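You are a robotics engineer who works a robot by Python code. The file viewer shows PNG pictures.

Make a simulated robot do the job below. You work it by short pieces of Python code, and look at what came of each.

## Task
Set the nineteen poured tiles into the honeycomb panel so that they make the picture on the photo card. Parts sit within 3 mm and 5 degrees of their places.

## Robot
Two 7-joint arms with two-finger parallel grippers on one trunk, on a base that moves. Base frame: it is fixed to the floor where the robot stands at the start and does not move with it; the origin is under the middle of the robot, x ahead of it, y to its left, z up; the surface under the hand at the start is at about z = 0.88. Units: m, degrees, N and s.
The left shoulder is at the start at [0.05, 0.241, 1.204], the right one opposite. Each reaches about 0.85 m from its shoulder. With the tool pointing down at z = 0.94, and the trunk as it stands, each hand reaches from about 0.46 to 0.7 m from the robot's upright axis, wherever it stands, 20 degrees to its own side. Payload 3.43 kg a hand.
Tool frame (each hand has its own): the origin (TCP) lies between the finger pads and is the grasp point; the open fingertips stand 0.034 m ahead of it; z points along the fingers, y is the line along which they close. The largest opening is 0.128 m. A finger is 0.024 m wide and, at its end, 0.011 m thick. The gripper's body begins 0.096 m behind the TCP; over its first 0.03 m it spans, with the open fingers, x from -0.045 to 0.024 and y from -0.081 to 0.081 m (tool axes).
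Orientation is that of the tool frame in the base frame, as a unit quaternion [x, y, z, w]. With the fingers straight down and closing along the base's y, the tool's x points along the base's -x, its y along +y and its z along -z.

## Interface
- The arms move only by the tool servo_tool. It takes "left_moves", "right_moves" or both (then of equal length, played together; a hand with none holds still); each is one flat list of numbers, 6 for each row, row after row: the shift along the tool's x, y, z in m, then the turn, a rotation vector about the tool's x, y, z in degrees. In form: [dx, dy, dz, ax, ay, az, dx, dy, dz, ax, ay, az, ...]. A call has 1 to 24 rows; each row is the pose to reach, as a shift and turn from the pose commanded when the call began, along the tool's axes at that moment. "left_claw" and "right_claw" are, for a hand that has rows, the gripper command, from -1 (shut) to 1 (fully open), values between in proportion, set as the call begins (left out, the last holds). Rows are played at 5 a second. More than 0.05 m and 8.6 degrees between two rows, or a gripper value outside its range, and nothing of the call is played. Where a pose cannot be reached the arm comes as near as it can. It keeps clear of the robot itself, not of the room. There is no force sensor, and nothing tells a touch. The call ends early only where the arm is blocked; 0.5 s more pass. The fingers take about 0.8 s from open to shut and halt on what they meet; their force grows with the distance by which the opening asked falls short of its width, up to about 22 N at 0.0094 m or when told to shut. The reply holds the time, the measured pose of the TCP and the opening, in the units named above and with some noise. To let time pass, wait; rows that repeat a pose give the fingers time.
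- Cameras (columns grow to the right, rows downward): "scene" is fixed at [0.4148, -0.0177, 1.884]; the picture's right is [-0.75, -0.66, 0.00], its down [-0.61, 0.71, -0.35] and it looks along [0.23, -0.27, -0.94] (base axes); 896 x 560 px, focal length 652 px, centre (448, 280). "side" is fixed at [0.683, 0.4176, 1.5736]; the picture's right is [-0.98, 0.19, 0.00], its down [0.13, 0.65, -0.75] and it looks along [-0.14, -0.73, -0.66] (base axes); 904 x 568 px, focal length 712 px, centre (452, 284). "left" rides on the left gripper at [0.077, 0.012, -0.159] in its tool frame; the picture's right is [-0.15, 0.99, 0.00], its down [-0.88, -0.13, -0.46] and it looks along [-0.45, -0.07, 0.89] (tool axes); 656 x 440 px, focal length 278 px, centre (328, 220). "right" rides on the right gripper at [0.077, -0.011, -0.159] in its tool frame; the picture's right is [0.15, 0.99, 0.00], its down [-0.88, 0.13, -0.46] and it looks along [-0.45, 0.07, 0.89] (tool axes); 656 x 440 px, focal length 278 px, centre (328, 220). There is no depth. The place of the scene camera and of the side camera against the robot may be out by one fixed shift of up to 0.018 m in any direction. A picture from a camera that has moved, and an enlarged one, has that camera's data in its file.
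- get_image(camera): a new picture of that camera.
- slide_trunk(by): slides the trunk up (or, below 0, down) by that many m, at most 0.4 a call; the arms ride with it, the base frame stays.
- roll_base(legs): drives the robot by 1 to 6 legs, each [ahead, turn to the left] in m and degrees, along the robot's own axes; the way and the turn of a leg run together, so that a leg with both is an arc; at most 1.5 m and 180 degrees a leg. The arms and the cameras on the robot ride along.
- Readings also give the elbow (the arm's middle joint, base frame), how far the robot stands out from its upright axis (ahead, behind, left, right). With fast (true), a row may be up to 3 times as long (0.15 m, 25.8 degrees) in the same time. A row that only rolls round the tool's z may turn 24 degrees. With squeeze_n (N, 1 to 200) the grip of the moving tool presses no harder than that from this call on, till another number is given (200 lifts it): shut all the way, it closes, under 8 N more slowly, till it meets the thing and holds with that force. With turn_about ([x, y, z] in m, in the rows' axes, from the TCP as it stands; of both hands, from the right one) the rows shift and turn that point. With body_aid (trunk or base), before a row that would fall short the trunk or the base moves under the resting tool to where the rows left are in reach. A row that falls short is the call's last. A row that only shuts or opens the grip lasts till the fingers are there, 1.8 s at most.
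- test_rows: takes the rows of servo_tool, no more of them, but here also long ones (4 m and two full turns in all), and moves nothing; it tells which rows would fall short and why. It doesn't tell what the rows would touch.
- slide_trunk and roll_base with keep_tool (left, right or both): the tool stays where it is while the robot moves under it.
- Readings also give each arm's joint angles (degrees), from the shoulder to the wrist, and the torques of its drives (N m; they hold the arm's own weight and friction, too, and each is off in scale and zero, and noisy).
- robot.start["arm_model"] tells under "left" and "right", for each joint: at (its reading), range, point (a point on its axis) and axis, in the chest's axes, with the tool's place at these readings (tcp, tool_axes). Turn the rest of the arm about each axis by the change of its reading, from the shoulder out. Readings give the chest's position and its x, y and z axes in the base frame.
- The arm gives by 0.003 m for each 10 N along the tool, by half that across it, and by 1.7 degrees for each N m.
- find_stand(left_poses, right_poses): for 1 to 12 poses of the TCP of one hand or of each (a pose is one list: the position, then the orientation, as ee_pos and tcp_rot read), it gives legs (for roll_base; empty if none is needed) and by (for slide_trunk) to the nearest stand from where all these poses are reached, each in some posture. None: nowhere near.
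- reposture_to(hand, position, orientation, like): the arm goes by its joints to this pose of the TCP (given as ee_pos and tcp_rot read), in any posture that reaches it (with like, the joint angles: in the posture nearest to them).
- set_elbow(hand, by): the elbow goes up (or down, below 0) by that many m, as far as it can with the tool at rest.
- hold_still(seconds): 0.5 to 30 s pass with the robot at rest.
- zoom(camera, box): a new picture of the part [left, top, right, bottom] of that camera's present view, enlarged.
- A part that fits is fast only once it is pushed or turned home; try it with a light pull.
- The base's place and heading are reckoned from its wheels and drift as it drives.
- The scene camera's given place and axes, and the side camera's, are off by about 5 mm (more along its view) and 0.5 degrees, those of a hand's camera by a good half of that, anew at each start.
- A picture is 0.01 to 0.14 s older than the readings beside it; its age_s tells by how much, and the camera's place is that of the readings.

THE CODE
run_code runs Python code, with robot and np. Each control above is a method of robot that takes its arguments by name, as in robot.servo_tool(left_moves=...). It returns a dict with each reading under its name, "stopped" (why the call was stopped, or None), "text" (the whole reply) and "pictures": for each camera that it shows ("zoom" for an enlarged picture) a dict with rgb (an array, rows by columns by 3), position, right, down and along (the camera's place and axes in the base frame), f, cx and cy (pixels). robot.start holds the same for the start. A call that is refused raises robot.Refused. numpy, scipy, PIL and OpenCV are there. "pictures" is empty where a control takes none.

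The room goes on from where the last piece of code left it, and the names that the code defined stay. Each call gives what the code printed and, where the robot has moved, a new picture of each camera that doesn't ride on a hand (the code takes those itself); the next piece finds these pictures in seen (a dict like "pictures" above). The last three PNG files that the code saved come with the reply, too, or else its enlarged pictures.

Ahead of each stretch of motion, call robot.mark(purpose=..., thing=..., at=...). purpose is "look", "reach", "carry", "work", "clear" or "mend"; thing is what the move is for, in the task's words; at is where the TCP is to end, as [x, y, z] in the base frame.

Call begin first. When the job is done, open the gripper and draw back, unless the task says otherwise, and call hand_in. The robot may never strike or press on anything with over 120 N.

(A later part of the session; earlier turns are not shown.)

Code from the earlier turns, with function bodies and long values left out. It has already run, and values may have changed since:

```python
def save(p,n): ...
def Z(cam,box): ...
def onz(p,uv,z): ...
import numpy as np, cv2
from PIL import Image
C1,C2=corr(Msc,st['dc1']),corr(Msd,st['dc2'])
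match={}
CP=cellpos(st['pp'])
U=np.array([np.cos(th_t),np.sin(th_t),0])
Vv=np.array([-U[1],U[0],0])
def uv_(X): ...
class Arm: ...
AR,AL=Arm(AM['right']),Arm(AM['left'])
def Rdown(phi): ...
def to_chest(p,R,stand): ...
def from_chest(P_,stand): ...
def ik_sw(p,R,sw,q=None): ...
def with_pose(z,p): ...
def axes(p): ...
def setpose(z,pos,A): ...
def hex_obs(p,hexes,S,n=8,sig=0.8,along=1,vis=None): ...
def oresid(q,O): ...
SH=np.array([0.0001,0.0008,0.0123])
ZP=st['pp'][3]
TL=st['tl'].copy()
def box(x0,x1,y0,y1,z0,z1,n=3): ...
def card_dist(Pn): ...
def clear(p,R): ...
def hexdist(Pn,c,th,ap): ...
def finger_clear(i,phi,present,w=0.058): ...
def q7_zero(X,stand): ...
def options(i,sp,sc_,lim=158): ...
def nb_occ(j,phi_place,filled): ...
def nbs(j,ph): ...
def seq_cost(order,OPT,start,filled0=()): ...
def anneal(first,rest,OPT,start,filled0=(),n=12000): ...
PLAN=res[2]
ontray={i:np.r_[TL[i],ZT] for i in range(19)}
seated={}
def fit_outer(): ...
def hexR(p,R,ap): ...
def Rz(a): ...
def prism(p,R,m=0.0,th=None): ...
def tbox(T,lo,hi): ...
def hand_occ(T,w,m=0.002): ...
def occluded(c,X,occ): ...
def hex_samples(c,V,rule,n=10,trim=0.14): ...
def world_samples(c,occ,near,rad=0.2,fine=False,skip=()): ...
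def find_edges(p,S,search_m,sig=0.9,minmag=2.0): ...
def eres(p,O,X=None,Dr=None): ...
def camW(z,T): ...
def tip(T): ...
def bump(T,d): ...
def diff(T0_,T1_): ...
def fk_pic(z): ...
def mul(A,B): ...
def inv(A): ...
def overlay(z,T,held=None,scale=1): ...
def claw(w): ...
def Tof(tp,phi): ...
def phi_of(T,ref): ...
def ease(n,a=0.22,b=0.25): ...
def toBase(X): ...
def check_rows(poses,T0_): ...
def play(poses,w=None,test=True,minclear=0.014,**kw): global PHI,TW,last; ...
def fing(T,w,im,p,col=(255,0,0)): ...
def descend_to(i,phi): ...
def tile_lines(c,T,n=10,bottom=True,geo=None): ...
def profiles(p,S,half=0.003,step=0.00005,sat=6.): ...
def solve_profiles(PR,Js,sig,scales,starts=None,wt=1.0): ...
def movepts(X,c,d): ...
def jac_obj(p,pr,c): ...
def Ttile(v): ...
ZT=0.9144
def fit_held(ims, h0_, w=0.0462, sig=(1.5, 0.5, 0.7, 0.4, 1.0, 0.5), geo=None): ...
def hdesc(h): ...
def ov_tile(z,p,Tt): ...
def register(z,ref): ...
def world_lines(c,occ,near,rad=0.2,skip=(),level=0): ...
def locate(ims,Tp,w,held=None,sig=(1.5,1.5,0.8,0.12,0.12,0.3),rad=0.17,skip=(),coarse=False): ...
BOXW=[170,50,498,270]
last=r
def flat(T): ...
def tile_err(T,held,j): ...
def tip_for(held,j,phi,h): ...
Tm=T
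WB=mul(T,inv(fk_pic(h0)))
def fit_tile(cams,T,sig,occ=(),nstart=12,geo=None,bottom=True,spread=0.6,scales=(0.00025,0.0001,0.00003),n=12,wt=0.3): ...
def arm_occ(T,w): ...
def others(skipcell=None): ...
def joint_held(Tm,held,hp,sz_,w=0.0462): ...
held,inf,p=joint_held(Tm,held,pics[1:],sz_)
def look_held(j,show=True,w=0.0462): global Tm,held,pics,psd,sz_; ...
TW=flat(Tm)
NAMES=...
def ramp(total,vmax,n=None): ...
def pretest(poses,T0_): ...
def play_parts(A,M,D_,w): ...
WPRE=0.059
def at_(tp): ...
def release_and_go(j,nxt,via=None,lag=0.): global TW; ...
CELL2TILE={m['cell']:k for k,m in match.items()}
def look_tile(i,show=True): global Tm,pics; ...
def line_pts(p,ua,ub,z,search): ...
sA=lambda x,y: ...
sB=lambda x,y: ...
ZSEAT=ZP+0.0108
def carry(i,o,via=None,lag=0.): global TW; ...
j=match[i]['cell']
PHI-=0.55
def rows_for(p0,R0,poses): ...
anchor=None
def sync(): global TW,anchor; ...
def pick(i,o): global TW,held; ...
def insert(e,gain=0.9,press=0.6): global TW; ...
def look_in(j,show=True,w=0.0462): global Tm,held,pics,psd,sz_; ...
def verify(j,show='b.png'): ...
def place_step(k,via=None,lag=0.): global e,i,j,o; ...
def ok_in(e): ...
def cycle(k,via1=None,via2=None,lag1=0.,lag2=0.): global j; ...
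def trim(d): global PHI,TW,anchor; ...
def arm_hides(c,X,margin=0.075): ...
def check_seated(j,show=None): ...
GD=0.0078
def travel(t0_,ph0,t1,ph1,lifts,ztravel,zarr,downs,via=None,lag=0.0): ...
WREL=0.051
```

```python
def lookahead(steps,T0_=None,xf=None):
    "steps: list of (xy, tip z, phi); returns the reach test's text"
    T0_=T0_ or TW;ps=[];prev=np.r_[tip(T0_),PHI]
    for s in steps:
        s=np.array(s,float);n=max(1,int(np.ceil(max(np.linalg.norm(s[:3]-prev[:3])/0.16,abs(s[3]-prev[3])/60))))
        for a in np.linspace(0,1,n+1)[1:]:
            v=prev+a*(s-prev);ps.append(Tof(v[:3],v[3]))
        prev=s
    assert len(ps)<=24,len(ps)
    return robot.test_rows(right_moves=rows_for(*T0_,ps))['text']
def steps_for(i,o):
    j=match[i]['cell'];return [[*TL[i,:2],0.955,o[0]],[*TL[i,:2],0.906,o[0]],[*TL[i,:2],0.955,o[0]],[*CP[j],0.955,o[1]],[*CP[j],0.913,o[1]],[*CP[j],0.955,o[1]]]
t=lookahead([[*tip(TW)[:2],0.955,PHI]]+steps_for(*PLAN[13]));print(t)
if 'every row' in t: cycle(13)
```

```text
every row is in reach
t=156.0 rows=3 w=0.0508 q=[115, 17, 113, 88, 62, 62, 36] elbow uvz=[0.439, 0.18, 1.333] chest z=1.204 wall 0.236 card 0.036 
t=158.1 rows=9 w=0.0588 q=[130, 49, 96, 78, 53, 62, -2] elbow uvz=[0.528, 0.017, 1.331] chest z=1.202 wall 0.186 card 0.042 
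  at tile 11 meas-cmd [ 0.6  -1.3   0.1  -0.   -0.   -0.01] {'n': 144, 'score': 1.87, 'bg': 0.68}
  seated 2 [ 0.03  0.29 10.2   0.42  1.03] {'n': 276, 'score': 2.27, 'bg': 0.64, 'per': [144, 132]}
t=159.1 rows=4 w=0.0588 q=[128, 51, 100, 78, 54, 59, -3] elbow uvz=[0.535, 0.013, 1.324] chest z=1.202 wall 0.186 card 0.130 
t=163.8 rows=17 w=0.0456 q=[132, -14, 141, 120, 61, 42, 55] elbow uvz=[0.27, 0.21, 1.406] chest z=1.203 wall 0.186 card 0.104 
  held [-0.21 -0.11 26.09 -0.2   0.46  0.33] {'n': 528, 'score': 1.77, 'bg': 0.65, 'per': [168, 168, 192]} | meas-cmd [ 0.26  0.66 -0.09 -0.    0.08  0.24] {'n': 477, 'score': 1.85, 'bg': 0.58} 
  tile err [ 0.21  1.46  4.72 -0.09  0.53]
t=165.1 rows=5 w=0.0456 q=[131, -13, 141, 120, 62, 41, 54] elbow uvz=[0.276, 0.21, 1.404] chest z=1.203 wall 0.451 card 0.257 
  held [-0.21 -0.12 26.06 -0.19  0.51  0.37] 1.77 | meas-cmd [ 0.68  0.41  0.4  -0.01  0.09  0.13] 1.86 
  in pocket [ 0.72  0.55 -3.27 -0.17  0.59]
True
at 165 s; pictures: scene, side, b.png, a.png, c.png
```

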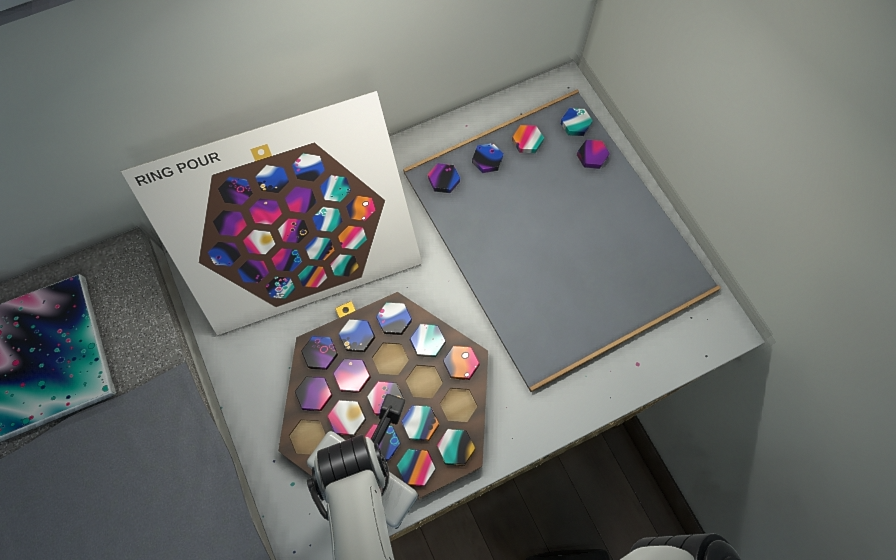

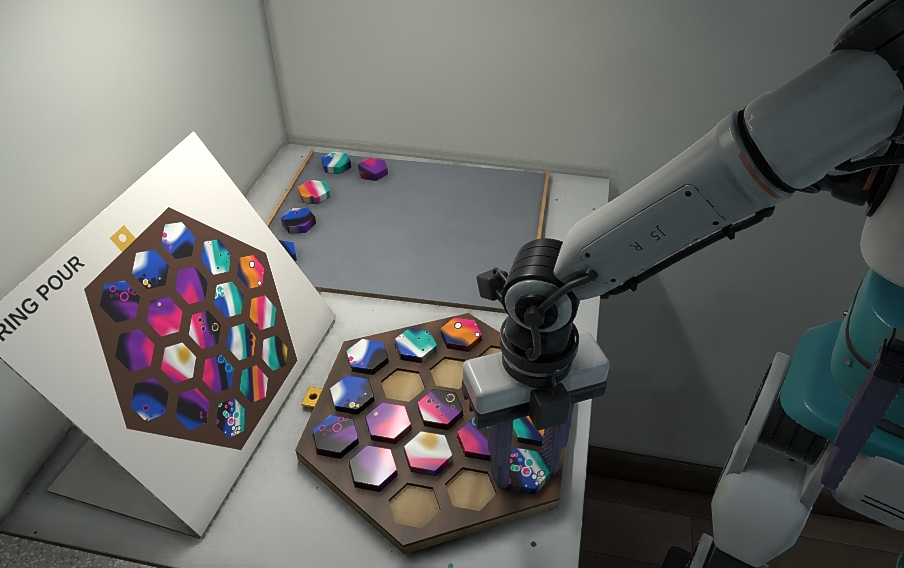

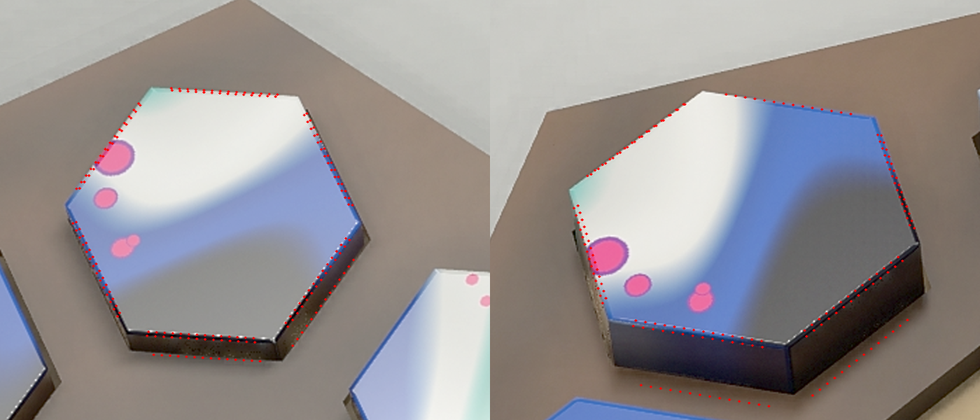

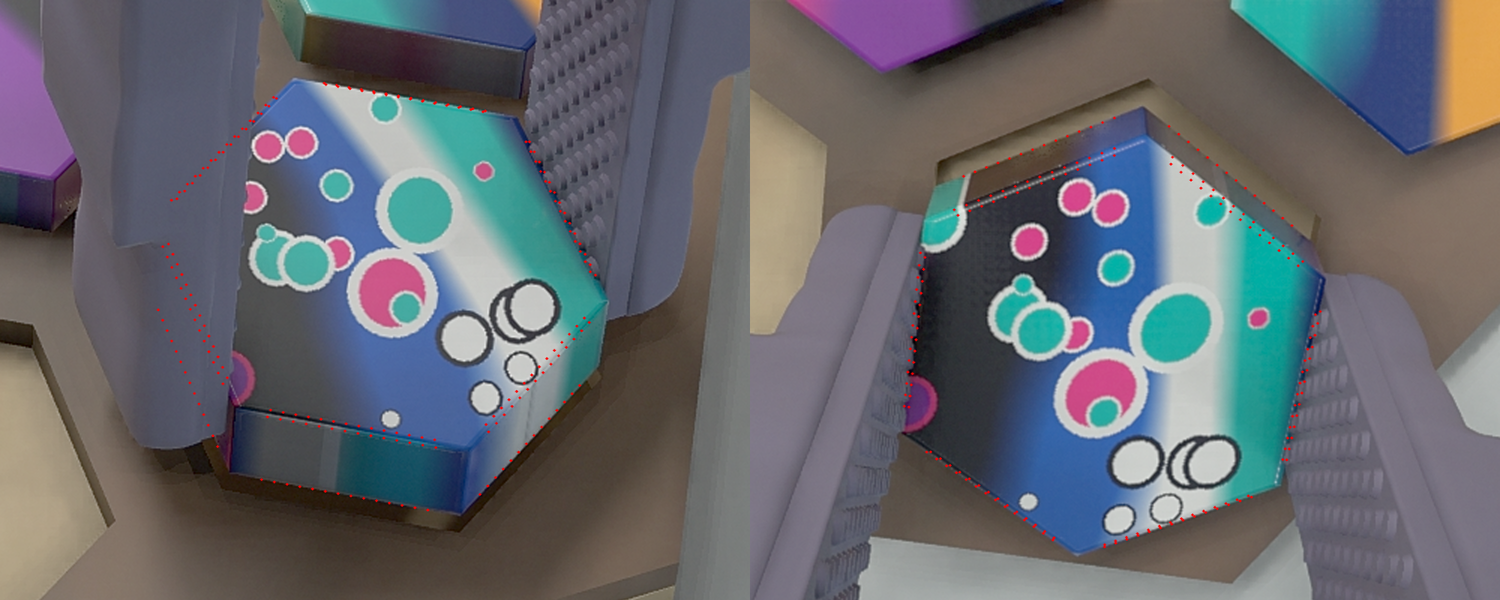

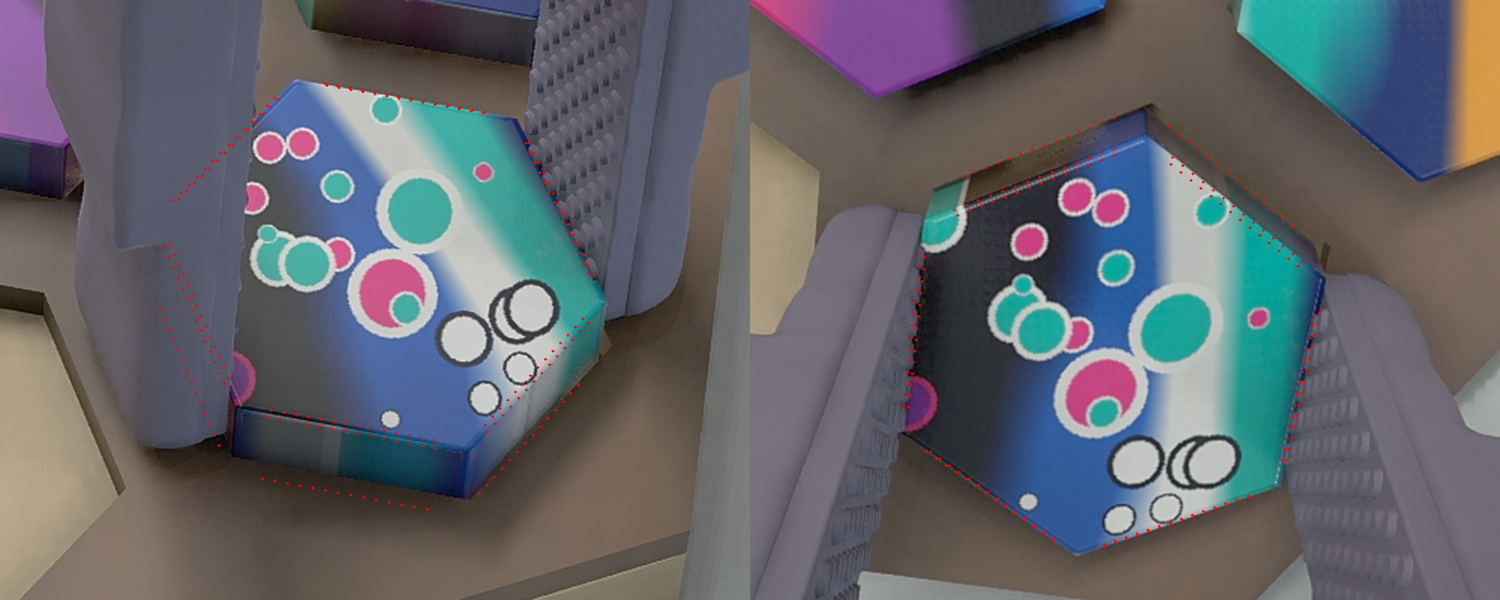

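```python
def release_up(j,ztop):
    p,R=mul(Tm,held);t0_=tip(TW);zc=tip(Tm)[2]-t0_[2]
    zs=[t0_[2],t0_[2]+zc+0.005,t0_[2]+zc+0.018,(t0_[2]+0.018+ztop)/2+0.005,ztop]
    robot.mark(purpose='clear',thing=NAMES[CELL2TILE[j]],at=at_(np.r_[t0_[:2],ztop]))
    play([Tof(np.r_[t0_[:2],z],PHI) for z in zs],WREL)
    seated[j]=np.r_[p[:2],np.arctan2(R[1,0],R[0,0]),ZSEAT]
def refit_WB():
    global WB
    z=pics[0];Tf=fk_pic(z);dy=PHI-np.degrees(np.arctan2(Tf[1][1,0],Tf[1][0,0]));R=Rz(np.radians(dy))
    WB=(Tm[0]-R@Tf[0],R)
def stand_now():
    x,y,h=last['robot x, y, heading'];c=np.array(last['chest position']);p=WB[0]+WB[1]@c;ax=WB[1]@np.array(last['chest axes'])[0]
    return np.array([p@U,p@Vv,np.degrees(np.arctan2(ax[1],ax[0]))+23.1])
def simlegs(s,legs):
    out=[np.array(s,float)]
    for a,t in legs:
        for _ in range(20):
            u,v,ps=out[-1];m=np.radians(ps+t/40);out.append(np.array([u+a/20*np.cos(m),v+a/20*np.sin(m),ps+t/20]))
    return np.array(out)
def standT(s): return (s[0]*U+s[1]*Vv,Rz(np.radians(s[2]-23.1)))
BODY=np.array([[0.15,-0.2,0],[0.15,0.2,0],[0.1,-0.24,0],[-0.1,-0.24,0],[-0.28,-0.2,0],[-0.28,0.2,0],[0.1,0.24,0]])
def check_legs(legs,Ttool):
    s0=stand_now();path=simlegs(s0,legs);rel=mul(inv(standT(s0)),Ttool);c=np.array([clear(*mul(standT(s),rel)) for s in path]).min(0)
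    B=np.concatenate([standT(s)[0]+BODY@standT(s)[1].T for s in path]);e_=path[-1];shp=standT(e_)[0]+standT(e_)[1]@[0.05,-0.241,0]
    print('from',s0.round(3),'to',e_.round(3),'shoulder',uv_(shp)[:2],'hand wall/card',c.round(3),'body max u %.3f min v %.3f'%((B@U).max(),(B@Vv).min()))
    for k in ontray:
        s=''
        for X in(TL[k,:2],CP[match[k]['cell']]):
            d=X-shp[:2];s+=' d=%.3f dir=%.0f'%(np.hypot(*d),np.degrees(np.arctan2(d[1],d[0]))-(e_[2]-23.1))
        print('   tile',k,s)
    return c,e_,mul(standT(e_),rel)
refit_WB()
legs=[[0,-53],[0.122,0],[0,61]]
c,e_,Tend=check_legs(legs,Tof(np.r_[tip(TW)[:2],0.975],PHI));assert c.min()>0.04
release_up(j,0.975)
robot.mark(purpose='reach',thing=NAMES[14],at=at_(np.r_[TL[14,:2],ZT-GD]))
r=robot.roll_base(legs=legs);last=r;print(r['text'])
def relocate(w):
    global Tm,pics,TW,PHI,anchor
    h0=Z('right',BOXW);h1=robot.get_image(camera='right')['pictures']['right'];pics=(h0,h1)
    Tf=mul(WB,fk_pic(h0));Tm,info=locate([h0,h1],Tf,w,coarse=True,rad=0.3);print('meas-fk',diff(Tf,Tm).round(2),info)
    Image.fromarray(np.hstack([overlay(h0,Tm),overlay(h1,Tm)])).save('a.png')
relocate(0.051)
```

```text
from [ 0.     0.005 69.699] to [ 0.117  0.04  77.699] shoulder [0.363 0.037] hand wall/card [0.075 0.115] body max u 0.377 min v -0.340
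   tile 0  d=0.652 dir=-114 d=0.228 dir=-66
   tile 1  d=0.593 dir=-118 d=0.288 dir=-62
   tile 5  d=0.606 dir=-107 d=0.170 dir=-72
   tile 9  d=0.568 dir=-100 d=0.323 dir=-31
   tile 14  d=0.539 dir=-92 d=0.264 dir=-28
t=167.1 rows=5 w=0.0510 q=[139, -16, 138, 120, 53, 49, 61] elbow uvz=[0.247, 0.19, 1.435] chest z=1.204 wall 0.451 card 0.257 
time: 174.3
left_ee_pos: [0.3815, 0.2512, 1.1421]
left_tcp_rot: [-0.461, 0.888, 0.0, 0.0]
left_grip_width: 0.1281
left_joint angles: [106.1, 0.8, -75.6, 86.4, 105.7, -105.0, 89.7]
left_joint torques: [12.28, 1.21, 6.34, -1.26, 0.03, -0.03, 0.11]
left_elbow: [0.1334, 0.4007, 1.2937]
right_ee_pos: [0.6348, 0.0624, 0.9988]
right_tcp_rot: [0.795, -0.607, 0.0, 0.001]
right_grip_width: 0.051
right_joint angles: [142.7, -12.5, 141.7, 120.1, 46.2, 44.9, 66.1]
right_joint torques: [12.31, -0.84, -4.66, -3.6, -0.05, 0.09, 0.05]
right_elbow: [0.4101, 0.082, 1.4358]
trunk travel left (down, up): [-0.375, 0.026]
robot x, y, heading: [0.1186, -0.0144, 55.0]
stands out: [0.424, 0.28, 0.296, 0.468]
chest position: [0.1206, -0.013, 1.2033]
chest axes: [[0.5761, 0.8174, 0.0001], [-0.8174, 0.5761, 0.0002], [0.0001, -0.0002, 1.0]]
meas-fk [ 0.73  3.66 -0.33 -0.12  0.07  0.61] {'n': 1327, 'score': 2.06, 'bg': 0.89}
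at 174 s; pictures: scene, side, a.png
```

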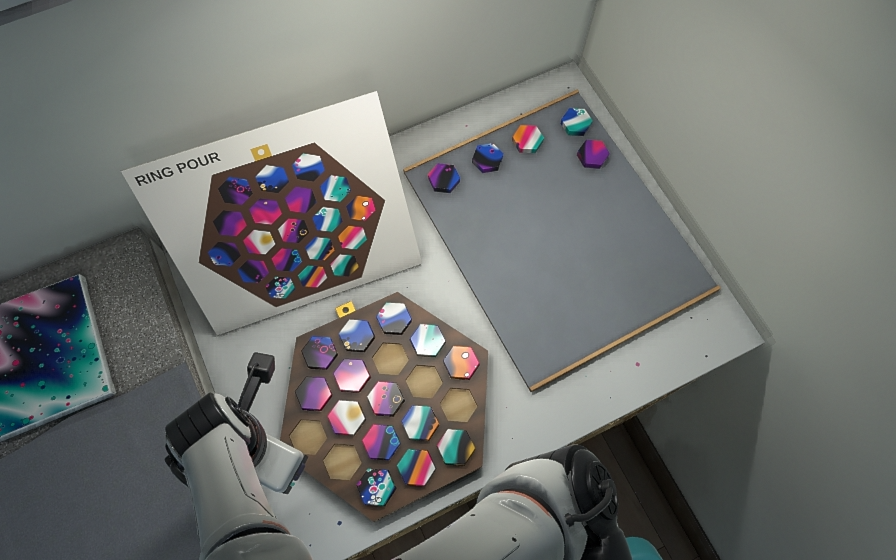

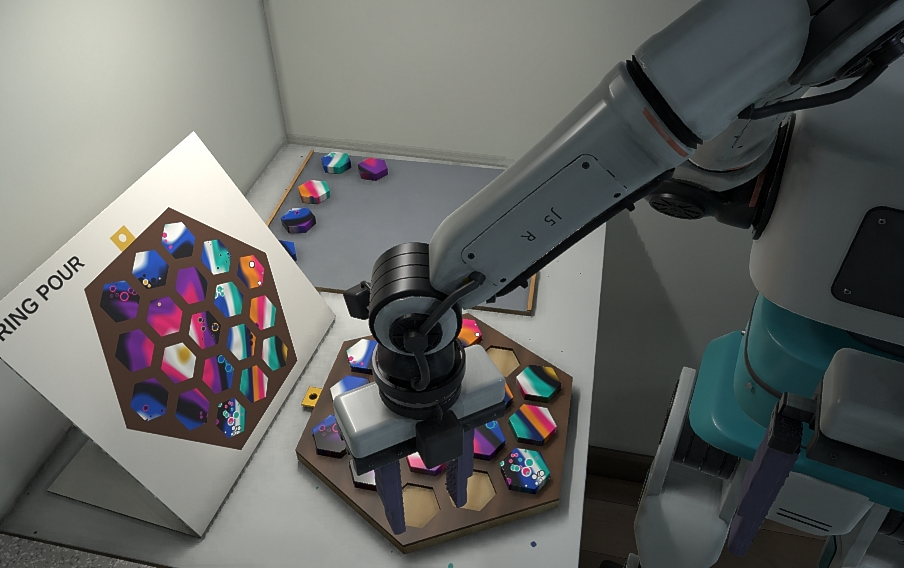

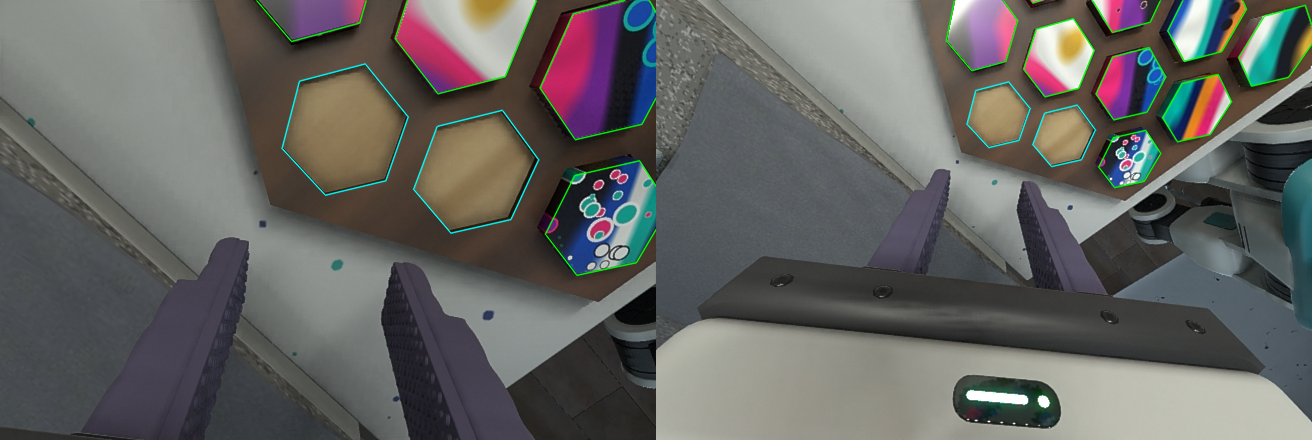

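```python
def adopt(dphi):
    global PHI,TW,anchor
    PHI=phi_of(Tm,PHI+dphi)-0.15;TW=Tof(tip(Tm),PHI);anchor=(tip(Tm),PHI);refit_WB()
adopt(8);print(PHI,stand_now(),uv_(tip(TW)))
verify(16)
def st3(s): p=standT(s)[0];return (p[0],p[1],s[2]-23.1)
SB1=st3(stand_now());SB2=st3(np.array([0.102,-0.072,68.]))
OPTB={14:options(14,SB1,SB1,165),9:options(9,SB1,SB1,165)};OPTB.update({k:options(k,SB2,SB2,165) for k in(5,0,1)})
def rail_clear(i,phi,w=0.059):
    F_=np.array([[x,s*(w/2+0.012),0] for x in(-0.012,0.012) for s in(1,-1)])@Rdown(phi).T+np.r_[TL[i,:2],0];return (F_@U).max()
print('rail inner edge u',uv_(onz(C1,np.array([700,196])*3.0,0.9026)))
for k in OPTB:
    print(k,match[k]['cell'])
    for o_ in OPTB[k]: print('   ',[round(float(v),3) for v in o_],'fing %.3f railu %.3f'%(finger_clear(k,o_[0],ontray),rail_clear(k,o_[0])),'nbs',nbs(match[k]['cell'],o_[1]))
```

```text
-74.91377879751113 [ 0.11776  0.03823 77.92567] [0.562 0.309 0.976]
  seated 16 [ 0.67  0.87 10.81 -0.53  1.09] {'n': 144, 'score': 2.04, 'bg': 0.68, 'per': [144]}
rail inner edge u [ 0.93  -0.147  0.903]
14 12
    [-86.135, -203.196, 25.331, 163.319, 0.047, 0.024] fing 0.039 railu 0.929 nbs [13]
9 7
    [-188.474, -22.886, 124.742, -10.621, 0.069, 0.1] fing 0.014 railu 0.911 nbs [8]
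    [-128.474, 37.114, 64.742, -70.621, 0.058, 0.108] fing 0.035 railu 0.932 nbs [3]
    [-68.474, 97.114, 4.742, -130.621, 0.025, 0.108] fing 0.020 railu 0.927 nbs [12]
    [51.526, -142.886, -115.258, 109.379, 0.058, 0.055] fing 0.035 railu 0.932 nbs [3]
5 15
    [-201.526, -203.172, 145.193, 152.948, 0.064, 0.183] fing 0.012 railu 0.905 nbs [14]
    [-141.526, -143.172, 85.193, 92.948, 0.056, 0.186] fing 0.027 railu 0.934 nbs [11, 18]
    [-81.526, -83.172, 25.193, 32.948, 0.035, 0.186] fing 0.031 railu 0.934 nbs [10]
    [-21.526, -23.172, -34.807, -27.052, 0.018, 0.183] fing 0.012 railu 0.905 nbs [14]
    [38.474, 36.828, -94.807, -87.052, 0.056, 0.133] fing 0.027 railu 0.934 nbs [18, 11]
    [98.474, 96.828, -154.807, -147.052, 0.056, 0.149] fing 0.031 railu 0.934 nbs [10]
0 10
    [-201.986, -143.141, 142.338, 101.317, 0.025, 0.276] fing 0.029 railu 0.899 nbs [6, 14]
    [-21.986, 36.859, -37.662, -78.683, 0.024, 0.276] fing 0.029 railu 0.899 nbs [14, 6]
    [38.014, 96.859, -97.662, -138.683, 0.03, 0.226] fing 0.002 railu 0.928 nbs [15, 5]
1 5
    [-204.95, -23.191, 130.175, -10.39, 0.031, 0.273] fing 0.038 railu 0.830 nbs [4, 6]
    [35.05, -143.191, -109.825, 109.61, 0.037, 0.227] fing 0.003 railu 0.858 nbs [2, 9]
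at 174 s; pictures: b.png
```

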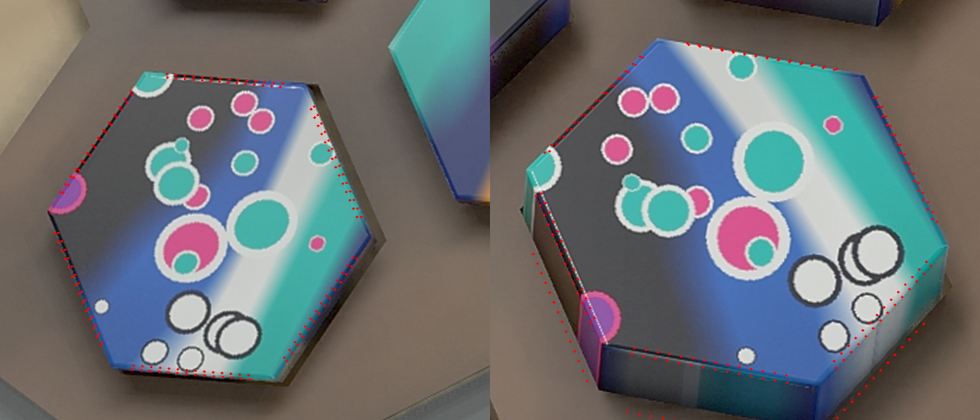

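```python
for k in range(-4,2):
    ph=np.degrees(TL[14,2])+90+60*k
    print(round(ph),[np.round(clear(*Tof(np.r_[TL[14,:2],z],ph)),3).tolist() for z in(0.906,0.93,0.96)])
def arm_card(X,ph,stand,sw):
    Tt=Tof(X,ph);q,e_=ik_sw(*to_chest(Tt[0]-SH,Tt[1],stand),sw,np.r_[AR.q0[:6],0]);pts=from_chest(AR.fk(q)[2],stand)+SH
    S=np.linspace(pts[3],pts[5],20);return round(card_dist(S).min()-0.05,3),uv_(pts[3]).tolist(),round(np.degrees(q[6])),round(e_,3)
for sw in(-10,-45,-70,-90): print(sw,arm_card(np.r_[TL[14,:2],0.906],-26,SB1,sw),arm_card(np.r_[CP[12],0.913],-143,SB1,sw))
via=(0.66*U-0.1*Vv)[:2]
for ph in(-26.135,-86.135):
    print(ph,lookahead([[*via,0.96,ph]]+steps_for(14,(ph,ph-117.06))[:3]+[[*via,0.96,ph-50]]+steps_for(14,(ph,ph-117.06))[3:]))
```

```text
-146 [[0.062, 0.024], [0.062, 0.03], [0.062, 0.033]]
-86 [[0.047, 0.024], [0.047, 0.03], [0.047, 0.034]]
-26 [[0.022, 0.019], [0.022, 0.017], [0.022, 0.017]]
34 [[0.056, 0.003], [0.056, 0.004], [0.056, 0.003]]
94 [[0.061, 0.009], [0.061, 0.019], [0.061, 0.033]]
154 [[0.07, 0.019], [0.07, 0.017], [0.07, 0.017]]
-10 (np.float64(0.039), [0.648, -0.003, 1.334], -19, np.float64(0.001)) (np.float64(0.312), [0.395, 0.239, 1.45], 112, np.float64(0.008))
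-45 (np.float64(0.038), [0.662, 0.066, 1.296], -36, np.float64(0.0)) (np.float64(0.313), [0.321, 0.29, 1.391], 101, np.float64(0.0))
-70 (np.float64(0.035), [0.667, 0.099, 1.244], -42, np.float64(0.0)) (np.float64(0.312), [0.31, 0.299, 1.374], 100, np.float64(0.01))
-90 (np.float64(0.033), [0.666, 0.108, 1.195], -44, np.float64(0.0)) (np.float64(0.311), [0.31, 0.3, 1.373], 100, np.float64(0.02))
-26.135 right hand would fall short: row 12 (row 12: the arm would meet the robot's body; short by 0.07 m and 13.0 degrees; another posture of the arm reaches the last pose; with body_aid the robot looks for a place from which the rows are in reach)
-86.135 right hand would fall short: row 12, 14 (row 12: the arm would meet the robot's body; short by 0.07 m and 13.0 degrees; another posture of the arm reaches the last pose; with body_aid the robot looks for a place from which the rows are in reach)
at 174 s; pictures: scene, side
```

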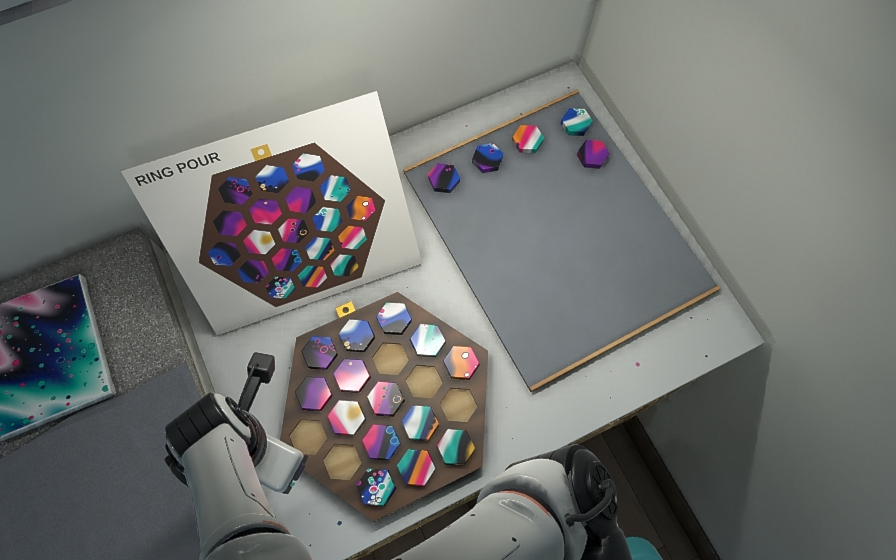

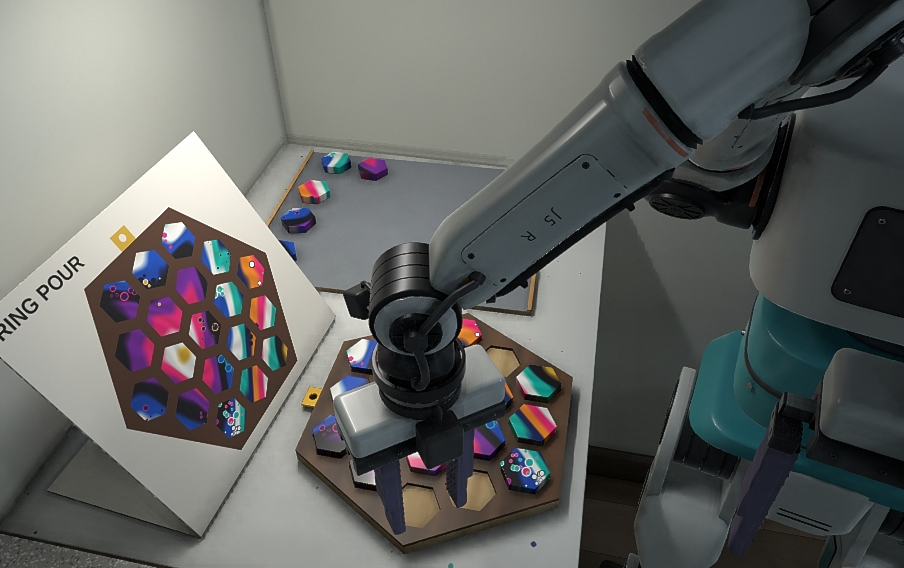

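```python
def uvp(u,v): return (u*U+v*Vv)[:2]
ph=-26.135;pl_=ph-117.06
head=[[*via,0.96,ph]]+steps_for(14,(ph,pl_))[:3]+[[*via,0.96,ph-30]]
tail=steps_for(14,(ph,pl_))[3:]
for nme,mid in(('fine',[[*uvp(0.63,-0.02),0.96,-75],[*uvp(0.6,0.06),0.96,-95],[*uvp(0.575,0.13),0.96,-115],[*uvp(0.555,0.18),0.96,-130],[*uvp(0.54,0.215),0.96,-140]]),
  ('wide',[[*uvp(0.66,0.05),0.96,-85],[*uvp(0.64,0.17),0.96,-110],[*uvp(0.59,0.22),0.96,-130],[*uvp(0.56,0.235),0.96,-140]]),
  ('high',[[*uvp(0.63,-0.02),1.0,-75],[*uvp(0.6,0.06),1.03,-95],[*uvp(0.575,0.13),1.03,-115],[*uvp(0.555,0.18),1.01,-130],[*uvp(0.54,0.215),0.98,-140]]),
  ('turn first',[[*uvp(0.64,-0.05),0.96,-110],[*uvp(0.62,0.02),0.96,-143],[*uvp(0.58,0.13),0.96,-143],[*uvp(0.55,0.2),0.96,-143]]),
  ('turn last',[[*uvp(0.6,0.06),0.96,-56],[*uvp(0.56,0.17),0.96,-60],[*uvp(0.54,0.22),0.96,-90]])):
    print(nme,lookahead(head+mid+tail)[:150])
```

```text
fine right hand would fall short: row 13 (row 13: the arm would meet the robot's body; short by 0.016 m and 4.0 degrees; another posture of the arm reaches
wide right hand would fall short: row 13 (row 13: the arm would meet the robot's body; short by 0.033 m and 10.0 degrees; another posture of the arm reache
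high right hand would fall short: row 13, 14, 15, 16, 17 (row 13: the arm would meet the robot's body; short by 0.058 m and 15.0 degrees; another posture o
turn first right hand would fall short: row 13 (row 13: the arm would meet the robot's body; short by 0.038 m and 0.0 degrees; another posture of the arm reaches
turn last right hand would fall short: row 13 (row 13: the arm would meet the robot's body; short by 0.013 m and 8.0 degrees; another posture of the arm reaches
at 174 s; pictures: scene, side
```

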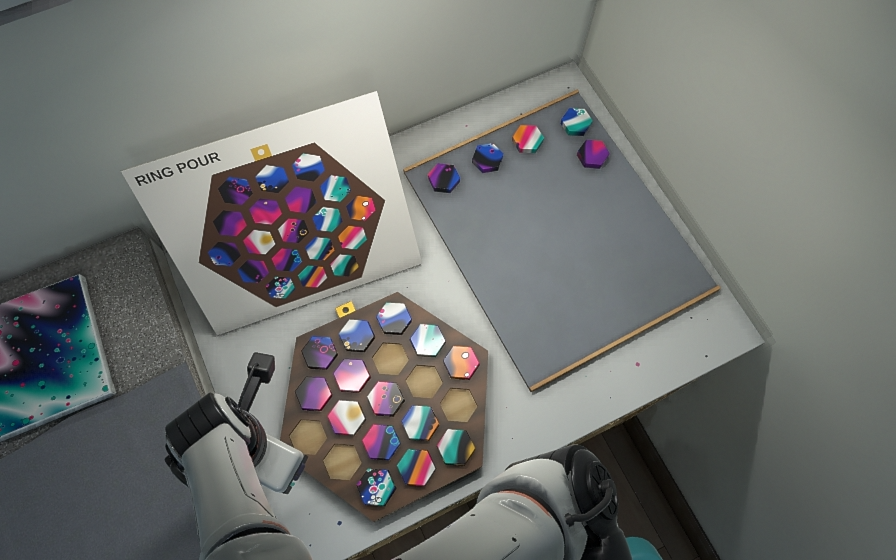

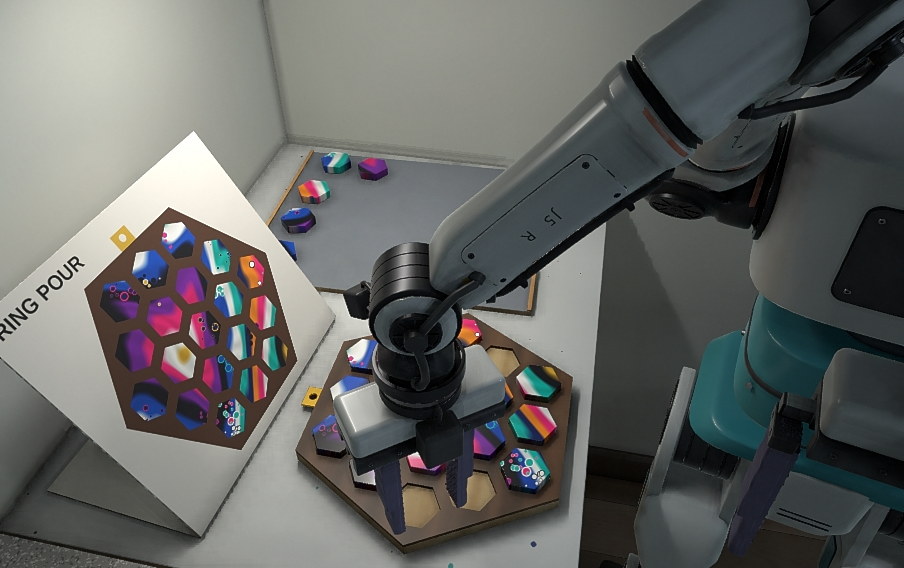

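```python
def go_tile(i,o,via=None,lag=0.):
    t0_=tip(TW);t1=np.r_[ontray[i][:2],ZT+0.018]
    A,M,D_=travel(t0_,PHI,t1,o[0],[0],ZP+0.045,ZT+0.028,[ZT+0.018],via,lag)
    print('  card clearance along the way',[round(clear(*T_)[1],3) for T_ in M])
    robot.mark(purpose='reach',thing=NAMES[i],at=at_(np.r_[t1[:2],ZT-GD]))
    return play_parts([],M,D_,WPRE)
i=14;o=(np.degrees(TL[14,2])-30,np.degrees(TL[14,2])-30+match[14]['turn']);j=12;print(o)
go_tile(i,o,uvp(0.64,-0.22));inf=look_tile(i)
z_=Z('scene',[370,60,560,240]);save(z_,'b.png')
```

```text
(np.float64(-26.13451764661583), np.float64(-143.19578817131804))
  card clearance along the way [np.float64(0.188), np.float64(0.181), np.float64(0.171), np.float64(0.16), np.float64(0.148), np.float64(0.135), np.float64(0.12), np.float64(0.103), np.float64(0.085), np.float64(0.073), np.float64(0.073), np.float64(0.077), np.float64(0.058), np.float64(0.038), np.float64(0.023), np.float64(0.018)]
t=178.1 rows=17 w=0.0587 q=[146, 60, 89, 64, 40, 62, -32] elbow uvz=[0.655, 0.05, 1.329] chest z=1.203 wall 0.022 card 0.017 
  at tile 14 meas-cmd [-0.74 -0.91  0.48 -0.02  0.    0.02] {'n': 208, 'score': 1.74, 'bg': 0.6}
at 178 s; pictures: scene, side, a.png, b.png
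```

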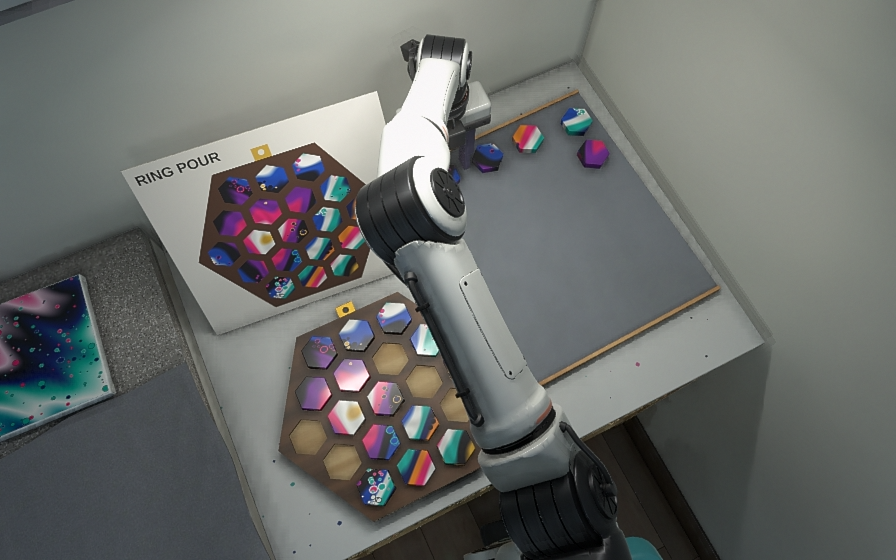

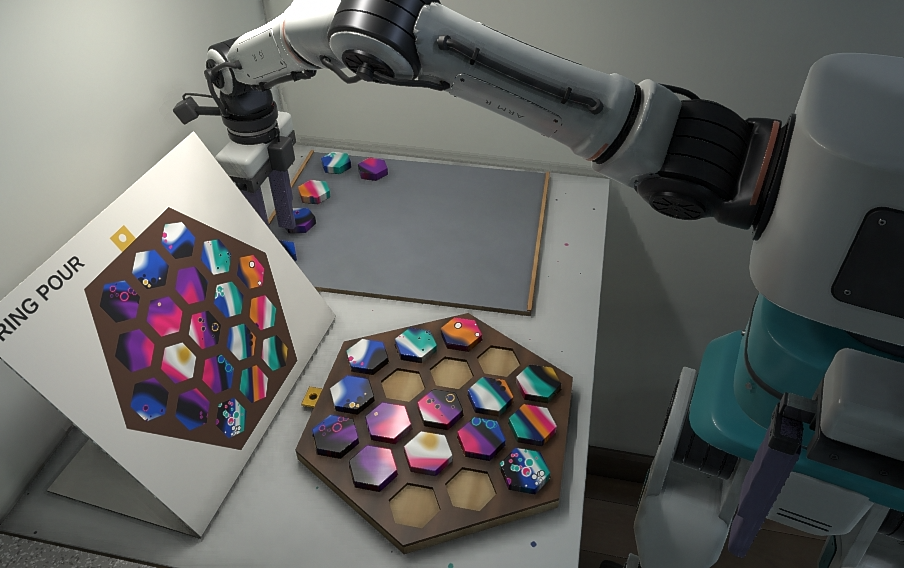

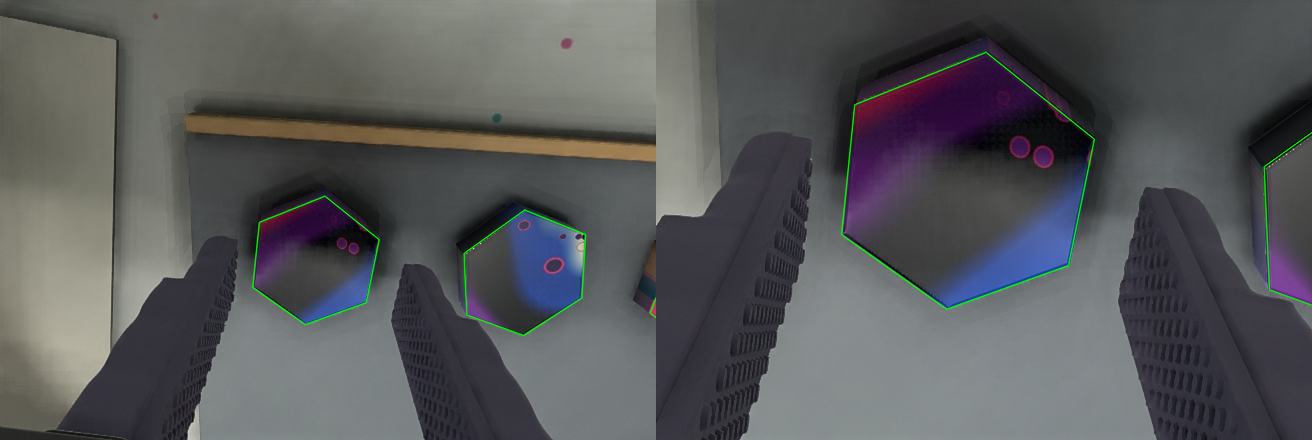

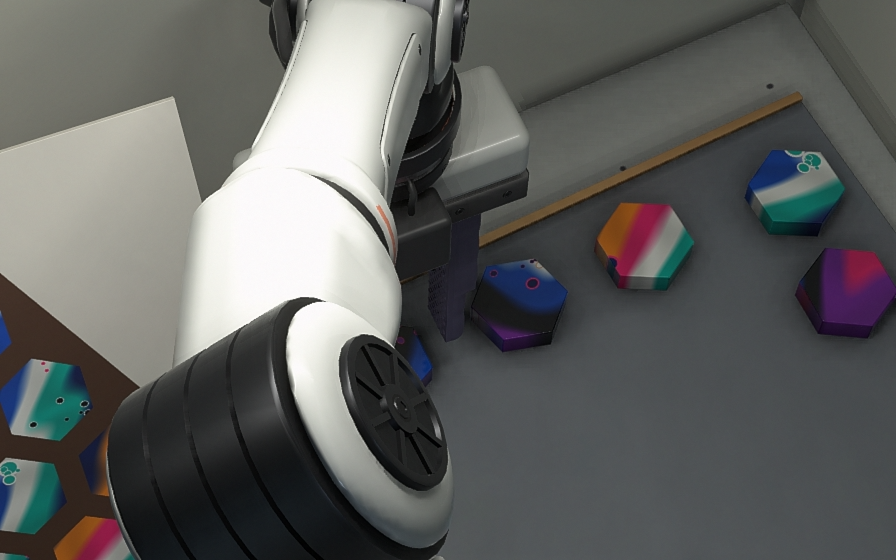

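```python
pick(i,o)
def try_carry(i,o,via,lag=0.):
    j=match[i]['cell'];t1=tip_for(held,j,o[1],0.0047)
    A,M,D_=travel(tip(TW),PHI,t1,o[1],[0,0.008,0.021],ZP+0.048,ZP+0.032,[t1[2]+0.008,t1[2]],via,lag)
    c=check_rows(A+M+D_,TW)
    try: pretest(A+M+D_,TW);t='ok'
    except AssertionError as ex: t=str(ex)[:130]
    return len(A+M+D_),np.round(c,3),t
for vv in((0.64,-0.22),(0.7,-0.2),(0.6,-0.2),(0.7,-0.12)):
    for lag in(0,0.25,-0.25): print(vv,lag,try_carry(i,o,uvp(*vv),lag))
```

```text
t=179.1 rows=4 w=0.0587 q=[144, 63, 92, 64, 40, 60, -31] elbow uvz=[0.656, 0.047, 1.318] chest z=1.203 wall 0.022 card 0.017 
(0.64, -0.22) 0 (21, array([0.041, 8.346, 0.022, 0.017]), 'right hand would fall short: row 14, 15 (row 14: joint 4 at its end (1 is at the shoulder); short by 0.011 m and 2.0 degrees; anot')
(0.64, -0.22) 0.25 (21, array([0.045, 8.346, 0.022, 0.017]), 'right hand would fall short: row 14, 15 (row 14: joint 4 at its end (1 is at the shoulder); short by 0.045 m and 8.0 degrees; anot')
(0.64, -0.22) -0.25 (21, array([0.044, 8.346, 0.02 , 0.017]), 'right hand would fall short: row 15, 16 (row 15: joint 4 at its end (1 is at the shoulder); short by 0.044 m and 8.0 degrees; anot')
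(0.7, -0.2) 0 (21, array([0.039, 8.346, 0.022, 0.017]), "right hand would fall short: row 17 (row 17: the arm would meet the robot's body; short by 0.02 m and 4.0 degrees; another posture")
(0.7, -0.2) 0.25 (21, array([0.046, 8.346, 0.022, 0.017]), "right hand would fall short: row 16 (row 16: the arm would meet the robot's body; short by 0.027 m and 8.0 degrees; another postur")
(0.7, -0.2) -0.25 (21, array([0.046, 8.346, 0.018, 0.015]), "right hand would fall short: row 17 (row 17: the arm would meet the robot's body; short by 0.011 m and 2.0 degrees; another postur")
(0.6, -0.2) 0 (21, array([0.042, 8.346, 0.022, 0.017]), 'right hand would fall short: row 13, 14, 15, 16, 17 (row 13: joint 4 at its end (1 is at the shoulder); short by 0.007 m and 1.0 d')
(0.6, -0.2) 0.25 (21, array([0.045, 8.346, 0.022, 0.017]), 'right hand would fall short: row 13, 14, 15, 16 (row 13: joint 4 at its end (1 is at the shoulder); short by 0.034 m and 6.0 degre')
(0.6, -0.2) -0.25 (21, array([0.045, 8.346, 0.02 , 0.017]), 'right hand would fall short: row 14, 15, 16, 17 (row 14: joint 4 at its end (1 is at the shoulder); short by 0.035 m and 6.0 degre')
(0.7, -0.12) 0 (21, array([0.045, 8.346, 0.022, 0.017]), "right hand would fall short: row 17 (row 17: the arm would meet the robot's body; short by 0.014 m and 5.0 degrees; another postur")
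(0.7, -0.12) 0.25 (21, array([0.043, 8.346, 0.022, 0.017]), "right hand would fall short: row 16 (row 16: the arm would meet the robot's body; short by 0.028 m and 8.0 degrees; another postur")
(0.7, -0.12) -0.25 (21, array([0.043, 8.346, 0.018, 0.015]), "right hand would fall short: row 17 (row 17: the arm would meet the robot's body; short by 0.009 m and 2.0 degrees; another postur")
at 179 s; pictures: scene, side
```

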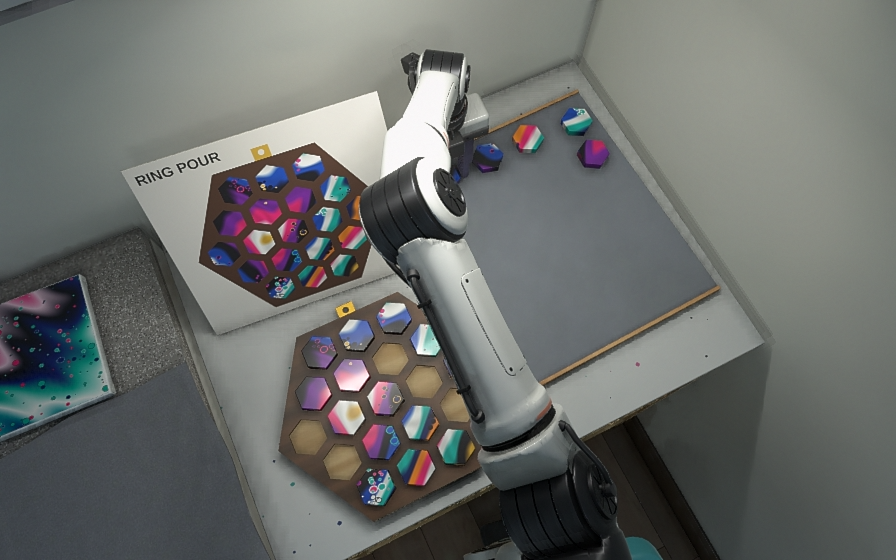

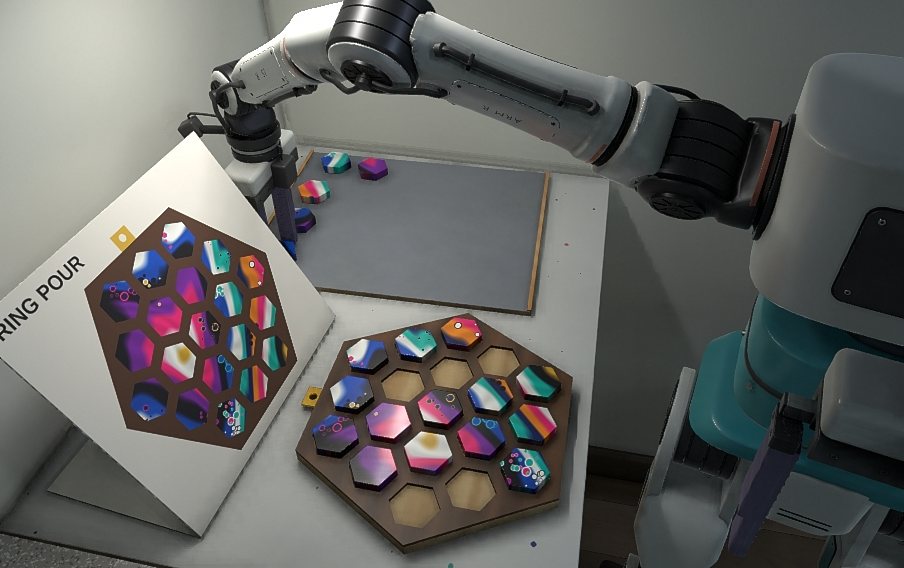

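```python
def cubic_travel(t0_,ph0,t1,ph1,c1,c2,n,skew,rskew,lifts,ztravel,zarr,downs):
    p0,p1=t0_[:2],t1[:2];s=np.linspace(0,1,200)[:,None];B=(1-s)**3*p0+3*s*(1-s)**2*c1+3*s**2*(1-s)*c2+s**3*p1
    al=np.r_[0,np.cumsum(np.linalg.norm(np.diff(B,axis=0),axis=1))];t=(np.arange(n)+0.5)/n
    def sched(k):
        v=np.diff(np.r_[0,ramp(0,0,n)])*(1+k*(1-2*t));return np.cumsum(v)/v.sum()
    sx,sr=sched(skew),sched(rskew);zl=t0_[2]+lifts[-1];M=[]
    for k in range(n):
        up=zl+(ztravel-zl)*[0.5,0.85,1][min(k,2)];dn=zarr+(ztravel-zarr)*[0,0.55,0.9,1][min(n-1-k,3)]
        M.append(Tof([np.interp(sx[k]*al[-1],al,B[:,0]),np.interp(sx[k]*al[-1],al,B[:,1]),min(up,dn)],ph0+sr[k]*(ph1-ph0)))
    return [Tof(np.r_[p0,t0_[2]+dz],ph0) for dz in lifts],M,[Tof(np.r_[p1,z],ph1) for z in downs]
t1=tip_for(held,j,o[1],0.0047);good=[]
for c1,c2 in(((0.72,-0.17),(0.62,0.05)),((0.7,-0.17),(0.66,0.12)),((0.72,-0.17),(0.6,0.0))):
  for skew in(0.35,0.55):
    for rs in(-0.15,0.15):
        parts=cubic_travel(tip(TW),PHI,t1,o[1],uvp(*c1),uvp(*c2),19,skew,rs,[0,0.008,0.021],ZP+0.036,ZP+0.03,[t1[2]+0.008,t1[2]]);ps=sum(parts,[])
        try: pretest(ps,TW);t='ok';good.append(parts)
        except AssertionError as ex: t=str(ex)[:130]
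        print(c1,c2,skew,rs,np.round(check_rows(ps,TW),3),t)
```

```text
(0.72, -0.17) (0.62, 0.05) 0.35 -0.15 [0.04  7.642 0.022 0.017] right hand would fall short: row 20 (row 20: the arm would meet the robot's body; short by 0.011 m and 3.0 degrees; another postur
(0.72, -0.17) (0.62, 0.05) 0.35 0.15 [0.04  7.626 0.022 0.017] right hand would fall short: row 20 (row 20: the arm would meet the robot's body; short by 0.009 m and 2.0 degrees; another postur
(0.72, -0.17) (0.62, 0.05) 0.55 -0.15 [0.045 7.642 0.022 0.017] right hand would fall short: row 20 (row 20: the arm would meet the robot's body; short by 0.019 m and 8.0 degrees; another postur
(0.72, -0.17) (0.62, 0.05) 0.55 0.15 [0.045 7.626 0.022 0.017] right hand would fall short: row 20 (row 20: the arm would meet the robot's body; short by 0.008 m and 3.0 degrees; another postur
(0.7, -0.17) (0.66, 0.12) 0.35 -0.15 [0.039 7.642 0.022 0.017] right hand would fall short: row 20 (row 20: the arm would meet the robot's body; short by 0.012 m and 4.0 degrees; another postur
(0.7, -0.17) (0.66, 0.12) 0.35 0.15 [0.039 7.626 0.022 0.017] right hand would fall short: row 20 (row 20: the arm would meet the robot's body; short by 0.007 m and 2.0 degrees; another postur
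(0.7, -0.17) (0.66, 0.12) 0.55 -0.15 [0.044 7.642 0.022 0.017] right hand would fall short: row 20 (row 20: the arm would meet the robot's body; short by 0.016 m and 7.0 degrees; another postur
(0.7, -0.17) (0.66, 0.12) 0.55 0.15 [0.044 7.626 0.022 0.017] right hand would fall short: row 20 (row 20: the arm would meet the robot's body; short by 0.018 m and 6.0 degrees; another postur
(0.72, -0.17) (0.6, 0.0) 0.35 -0.15 [0.041 7.642 0.022 0.017] right hand would fall short: row 20 (row 20: the arm would meet the robot's body; short by 0.012 m and 4.0 degrees; another postur
(0.72, -0.17) (0.6, 0.0) 0.35 0.15 [0.041 7.626 0.022 0.017] right hand would fall short: row 20 (row 20: the arm would meet the robot's body; short by 0.012 m and 3.0 degrees; another postur
(0.72, -0.17) (0.6, 0.0) 0.55 -0.15 [0.046 7.642 0.022 0.017] right hand would fall short: row 20 (row 20: the arm would meet the robot's body; short by 0.017 m and 7.0 degrees; another postur
(0.72, -0.17) (0.6, 0.0) 0.55 0.15 [0.046 7.626 0.022 0.017] right hand would fall short: row 20 (row 20: the arm would meet the robot's body; short by 0.01 m and 3.0 degrees; another posture
at 179 s; pictures: scene, side
```

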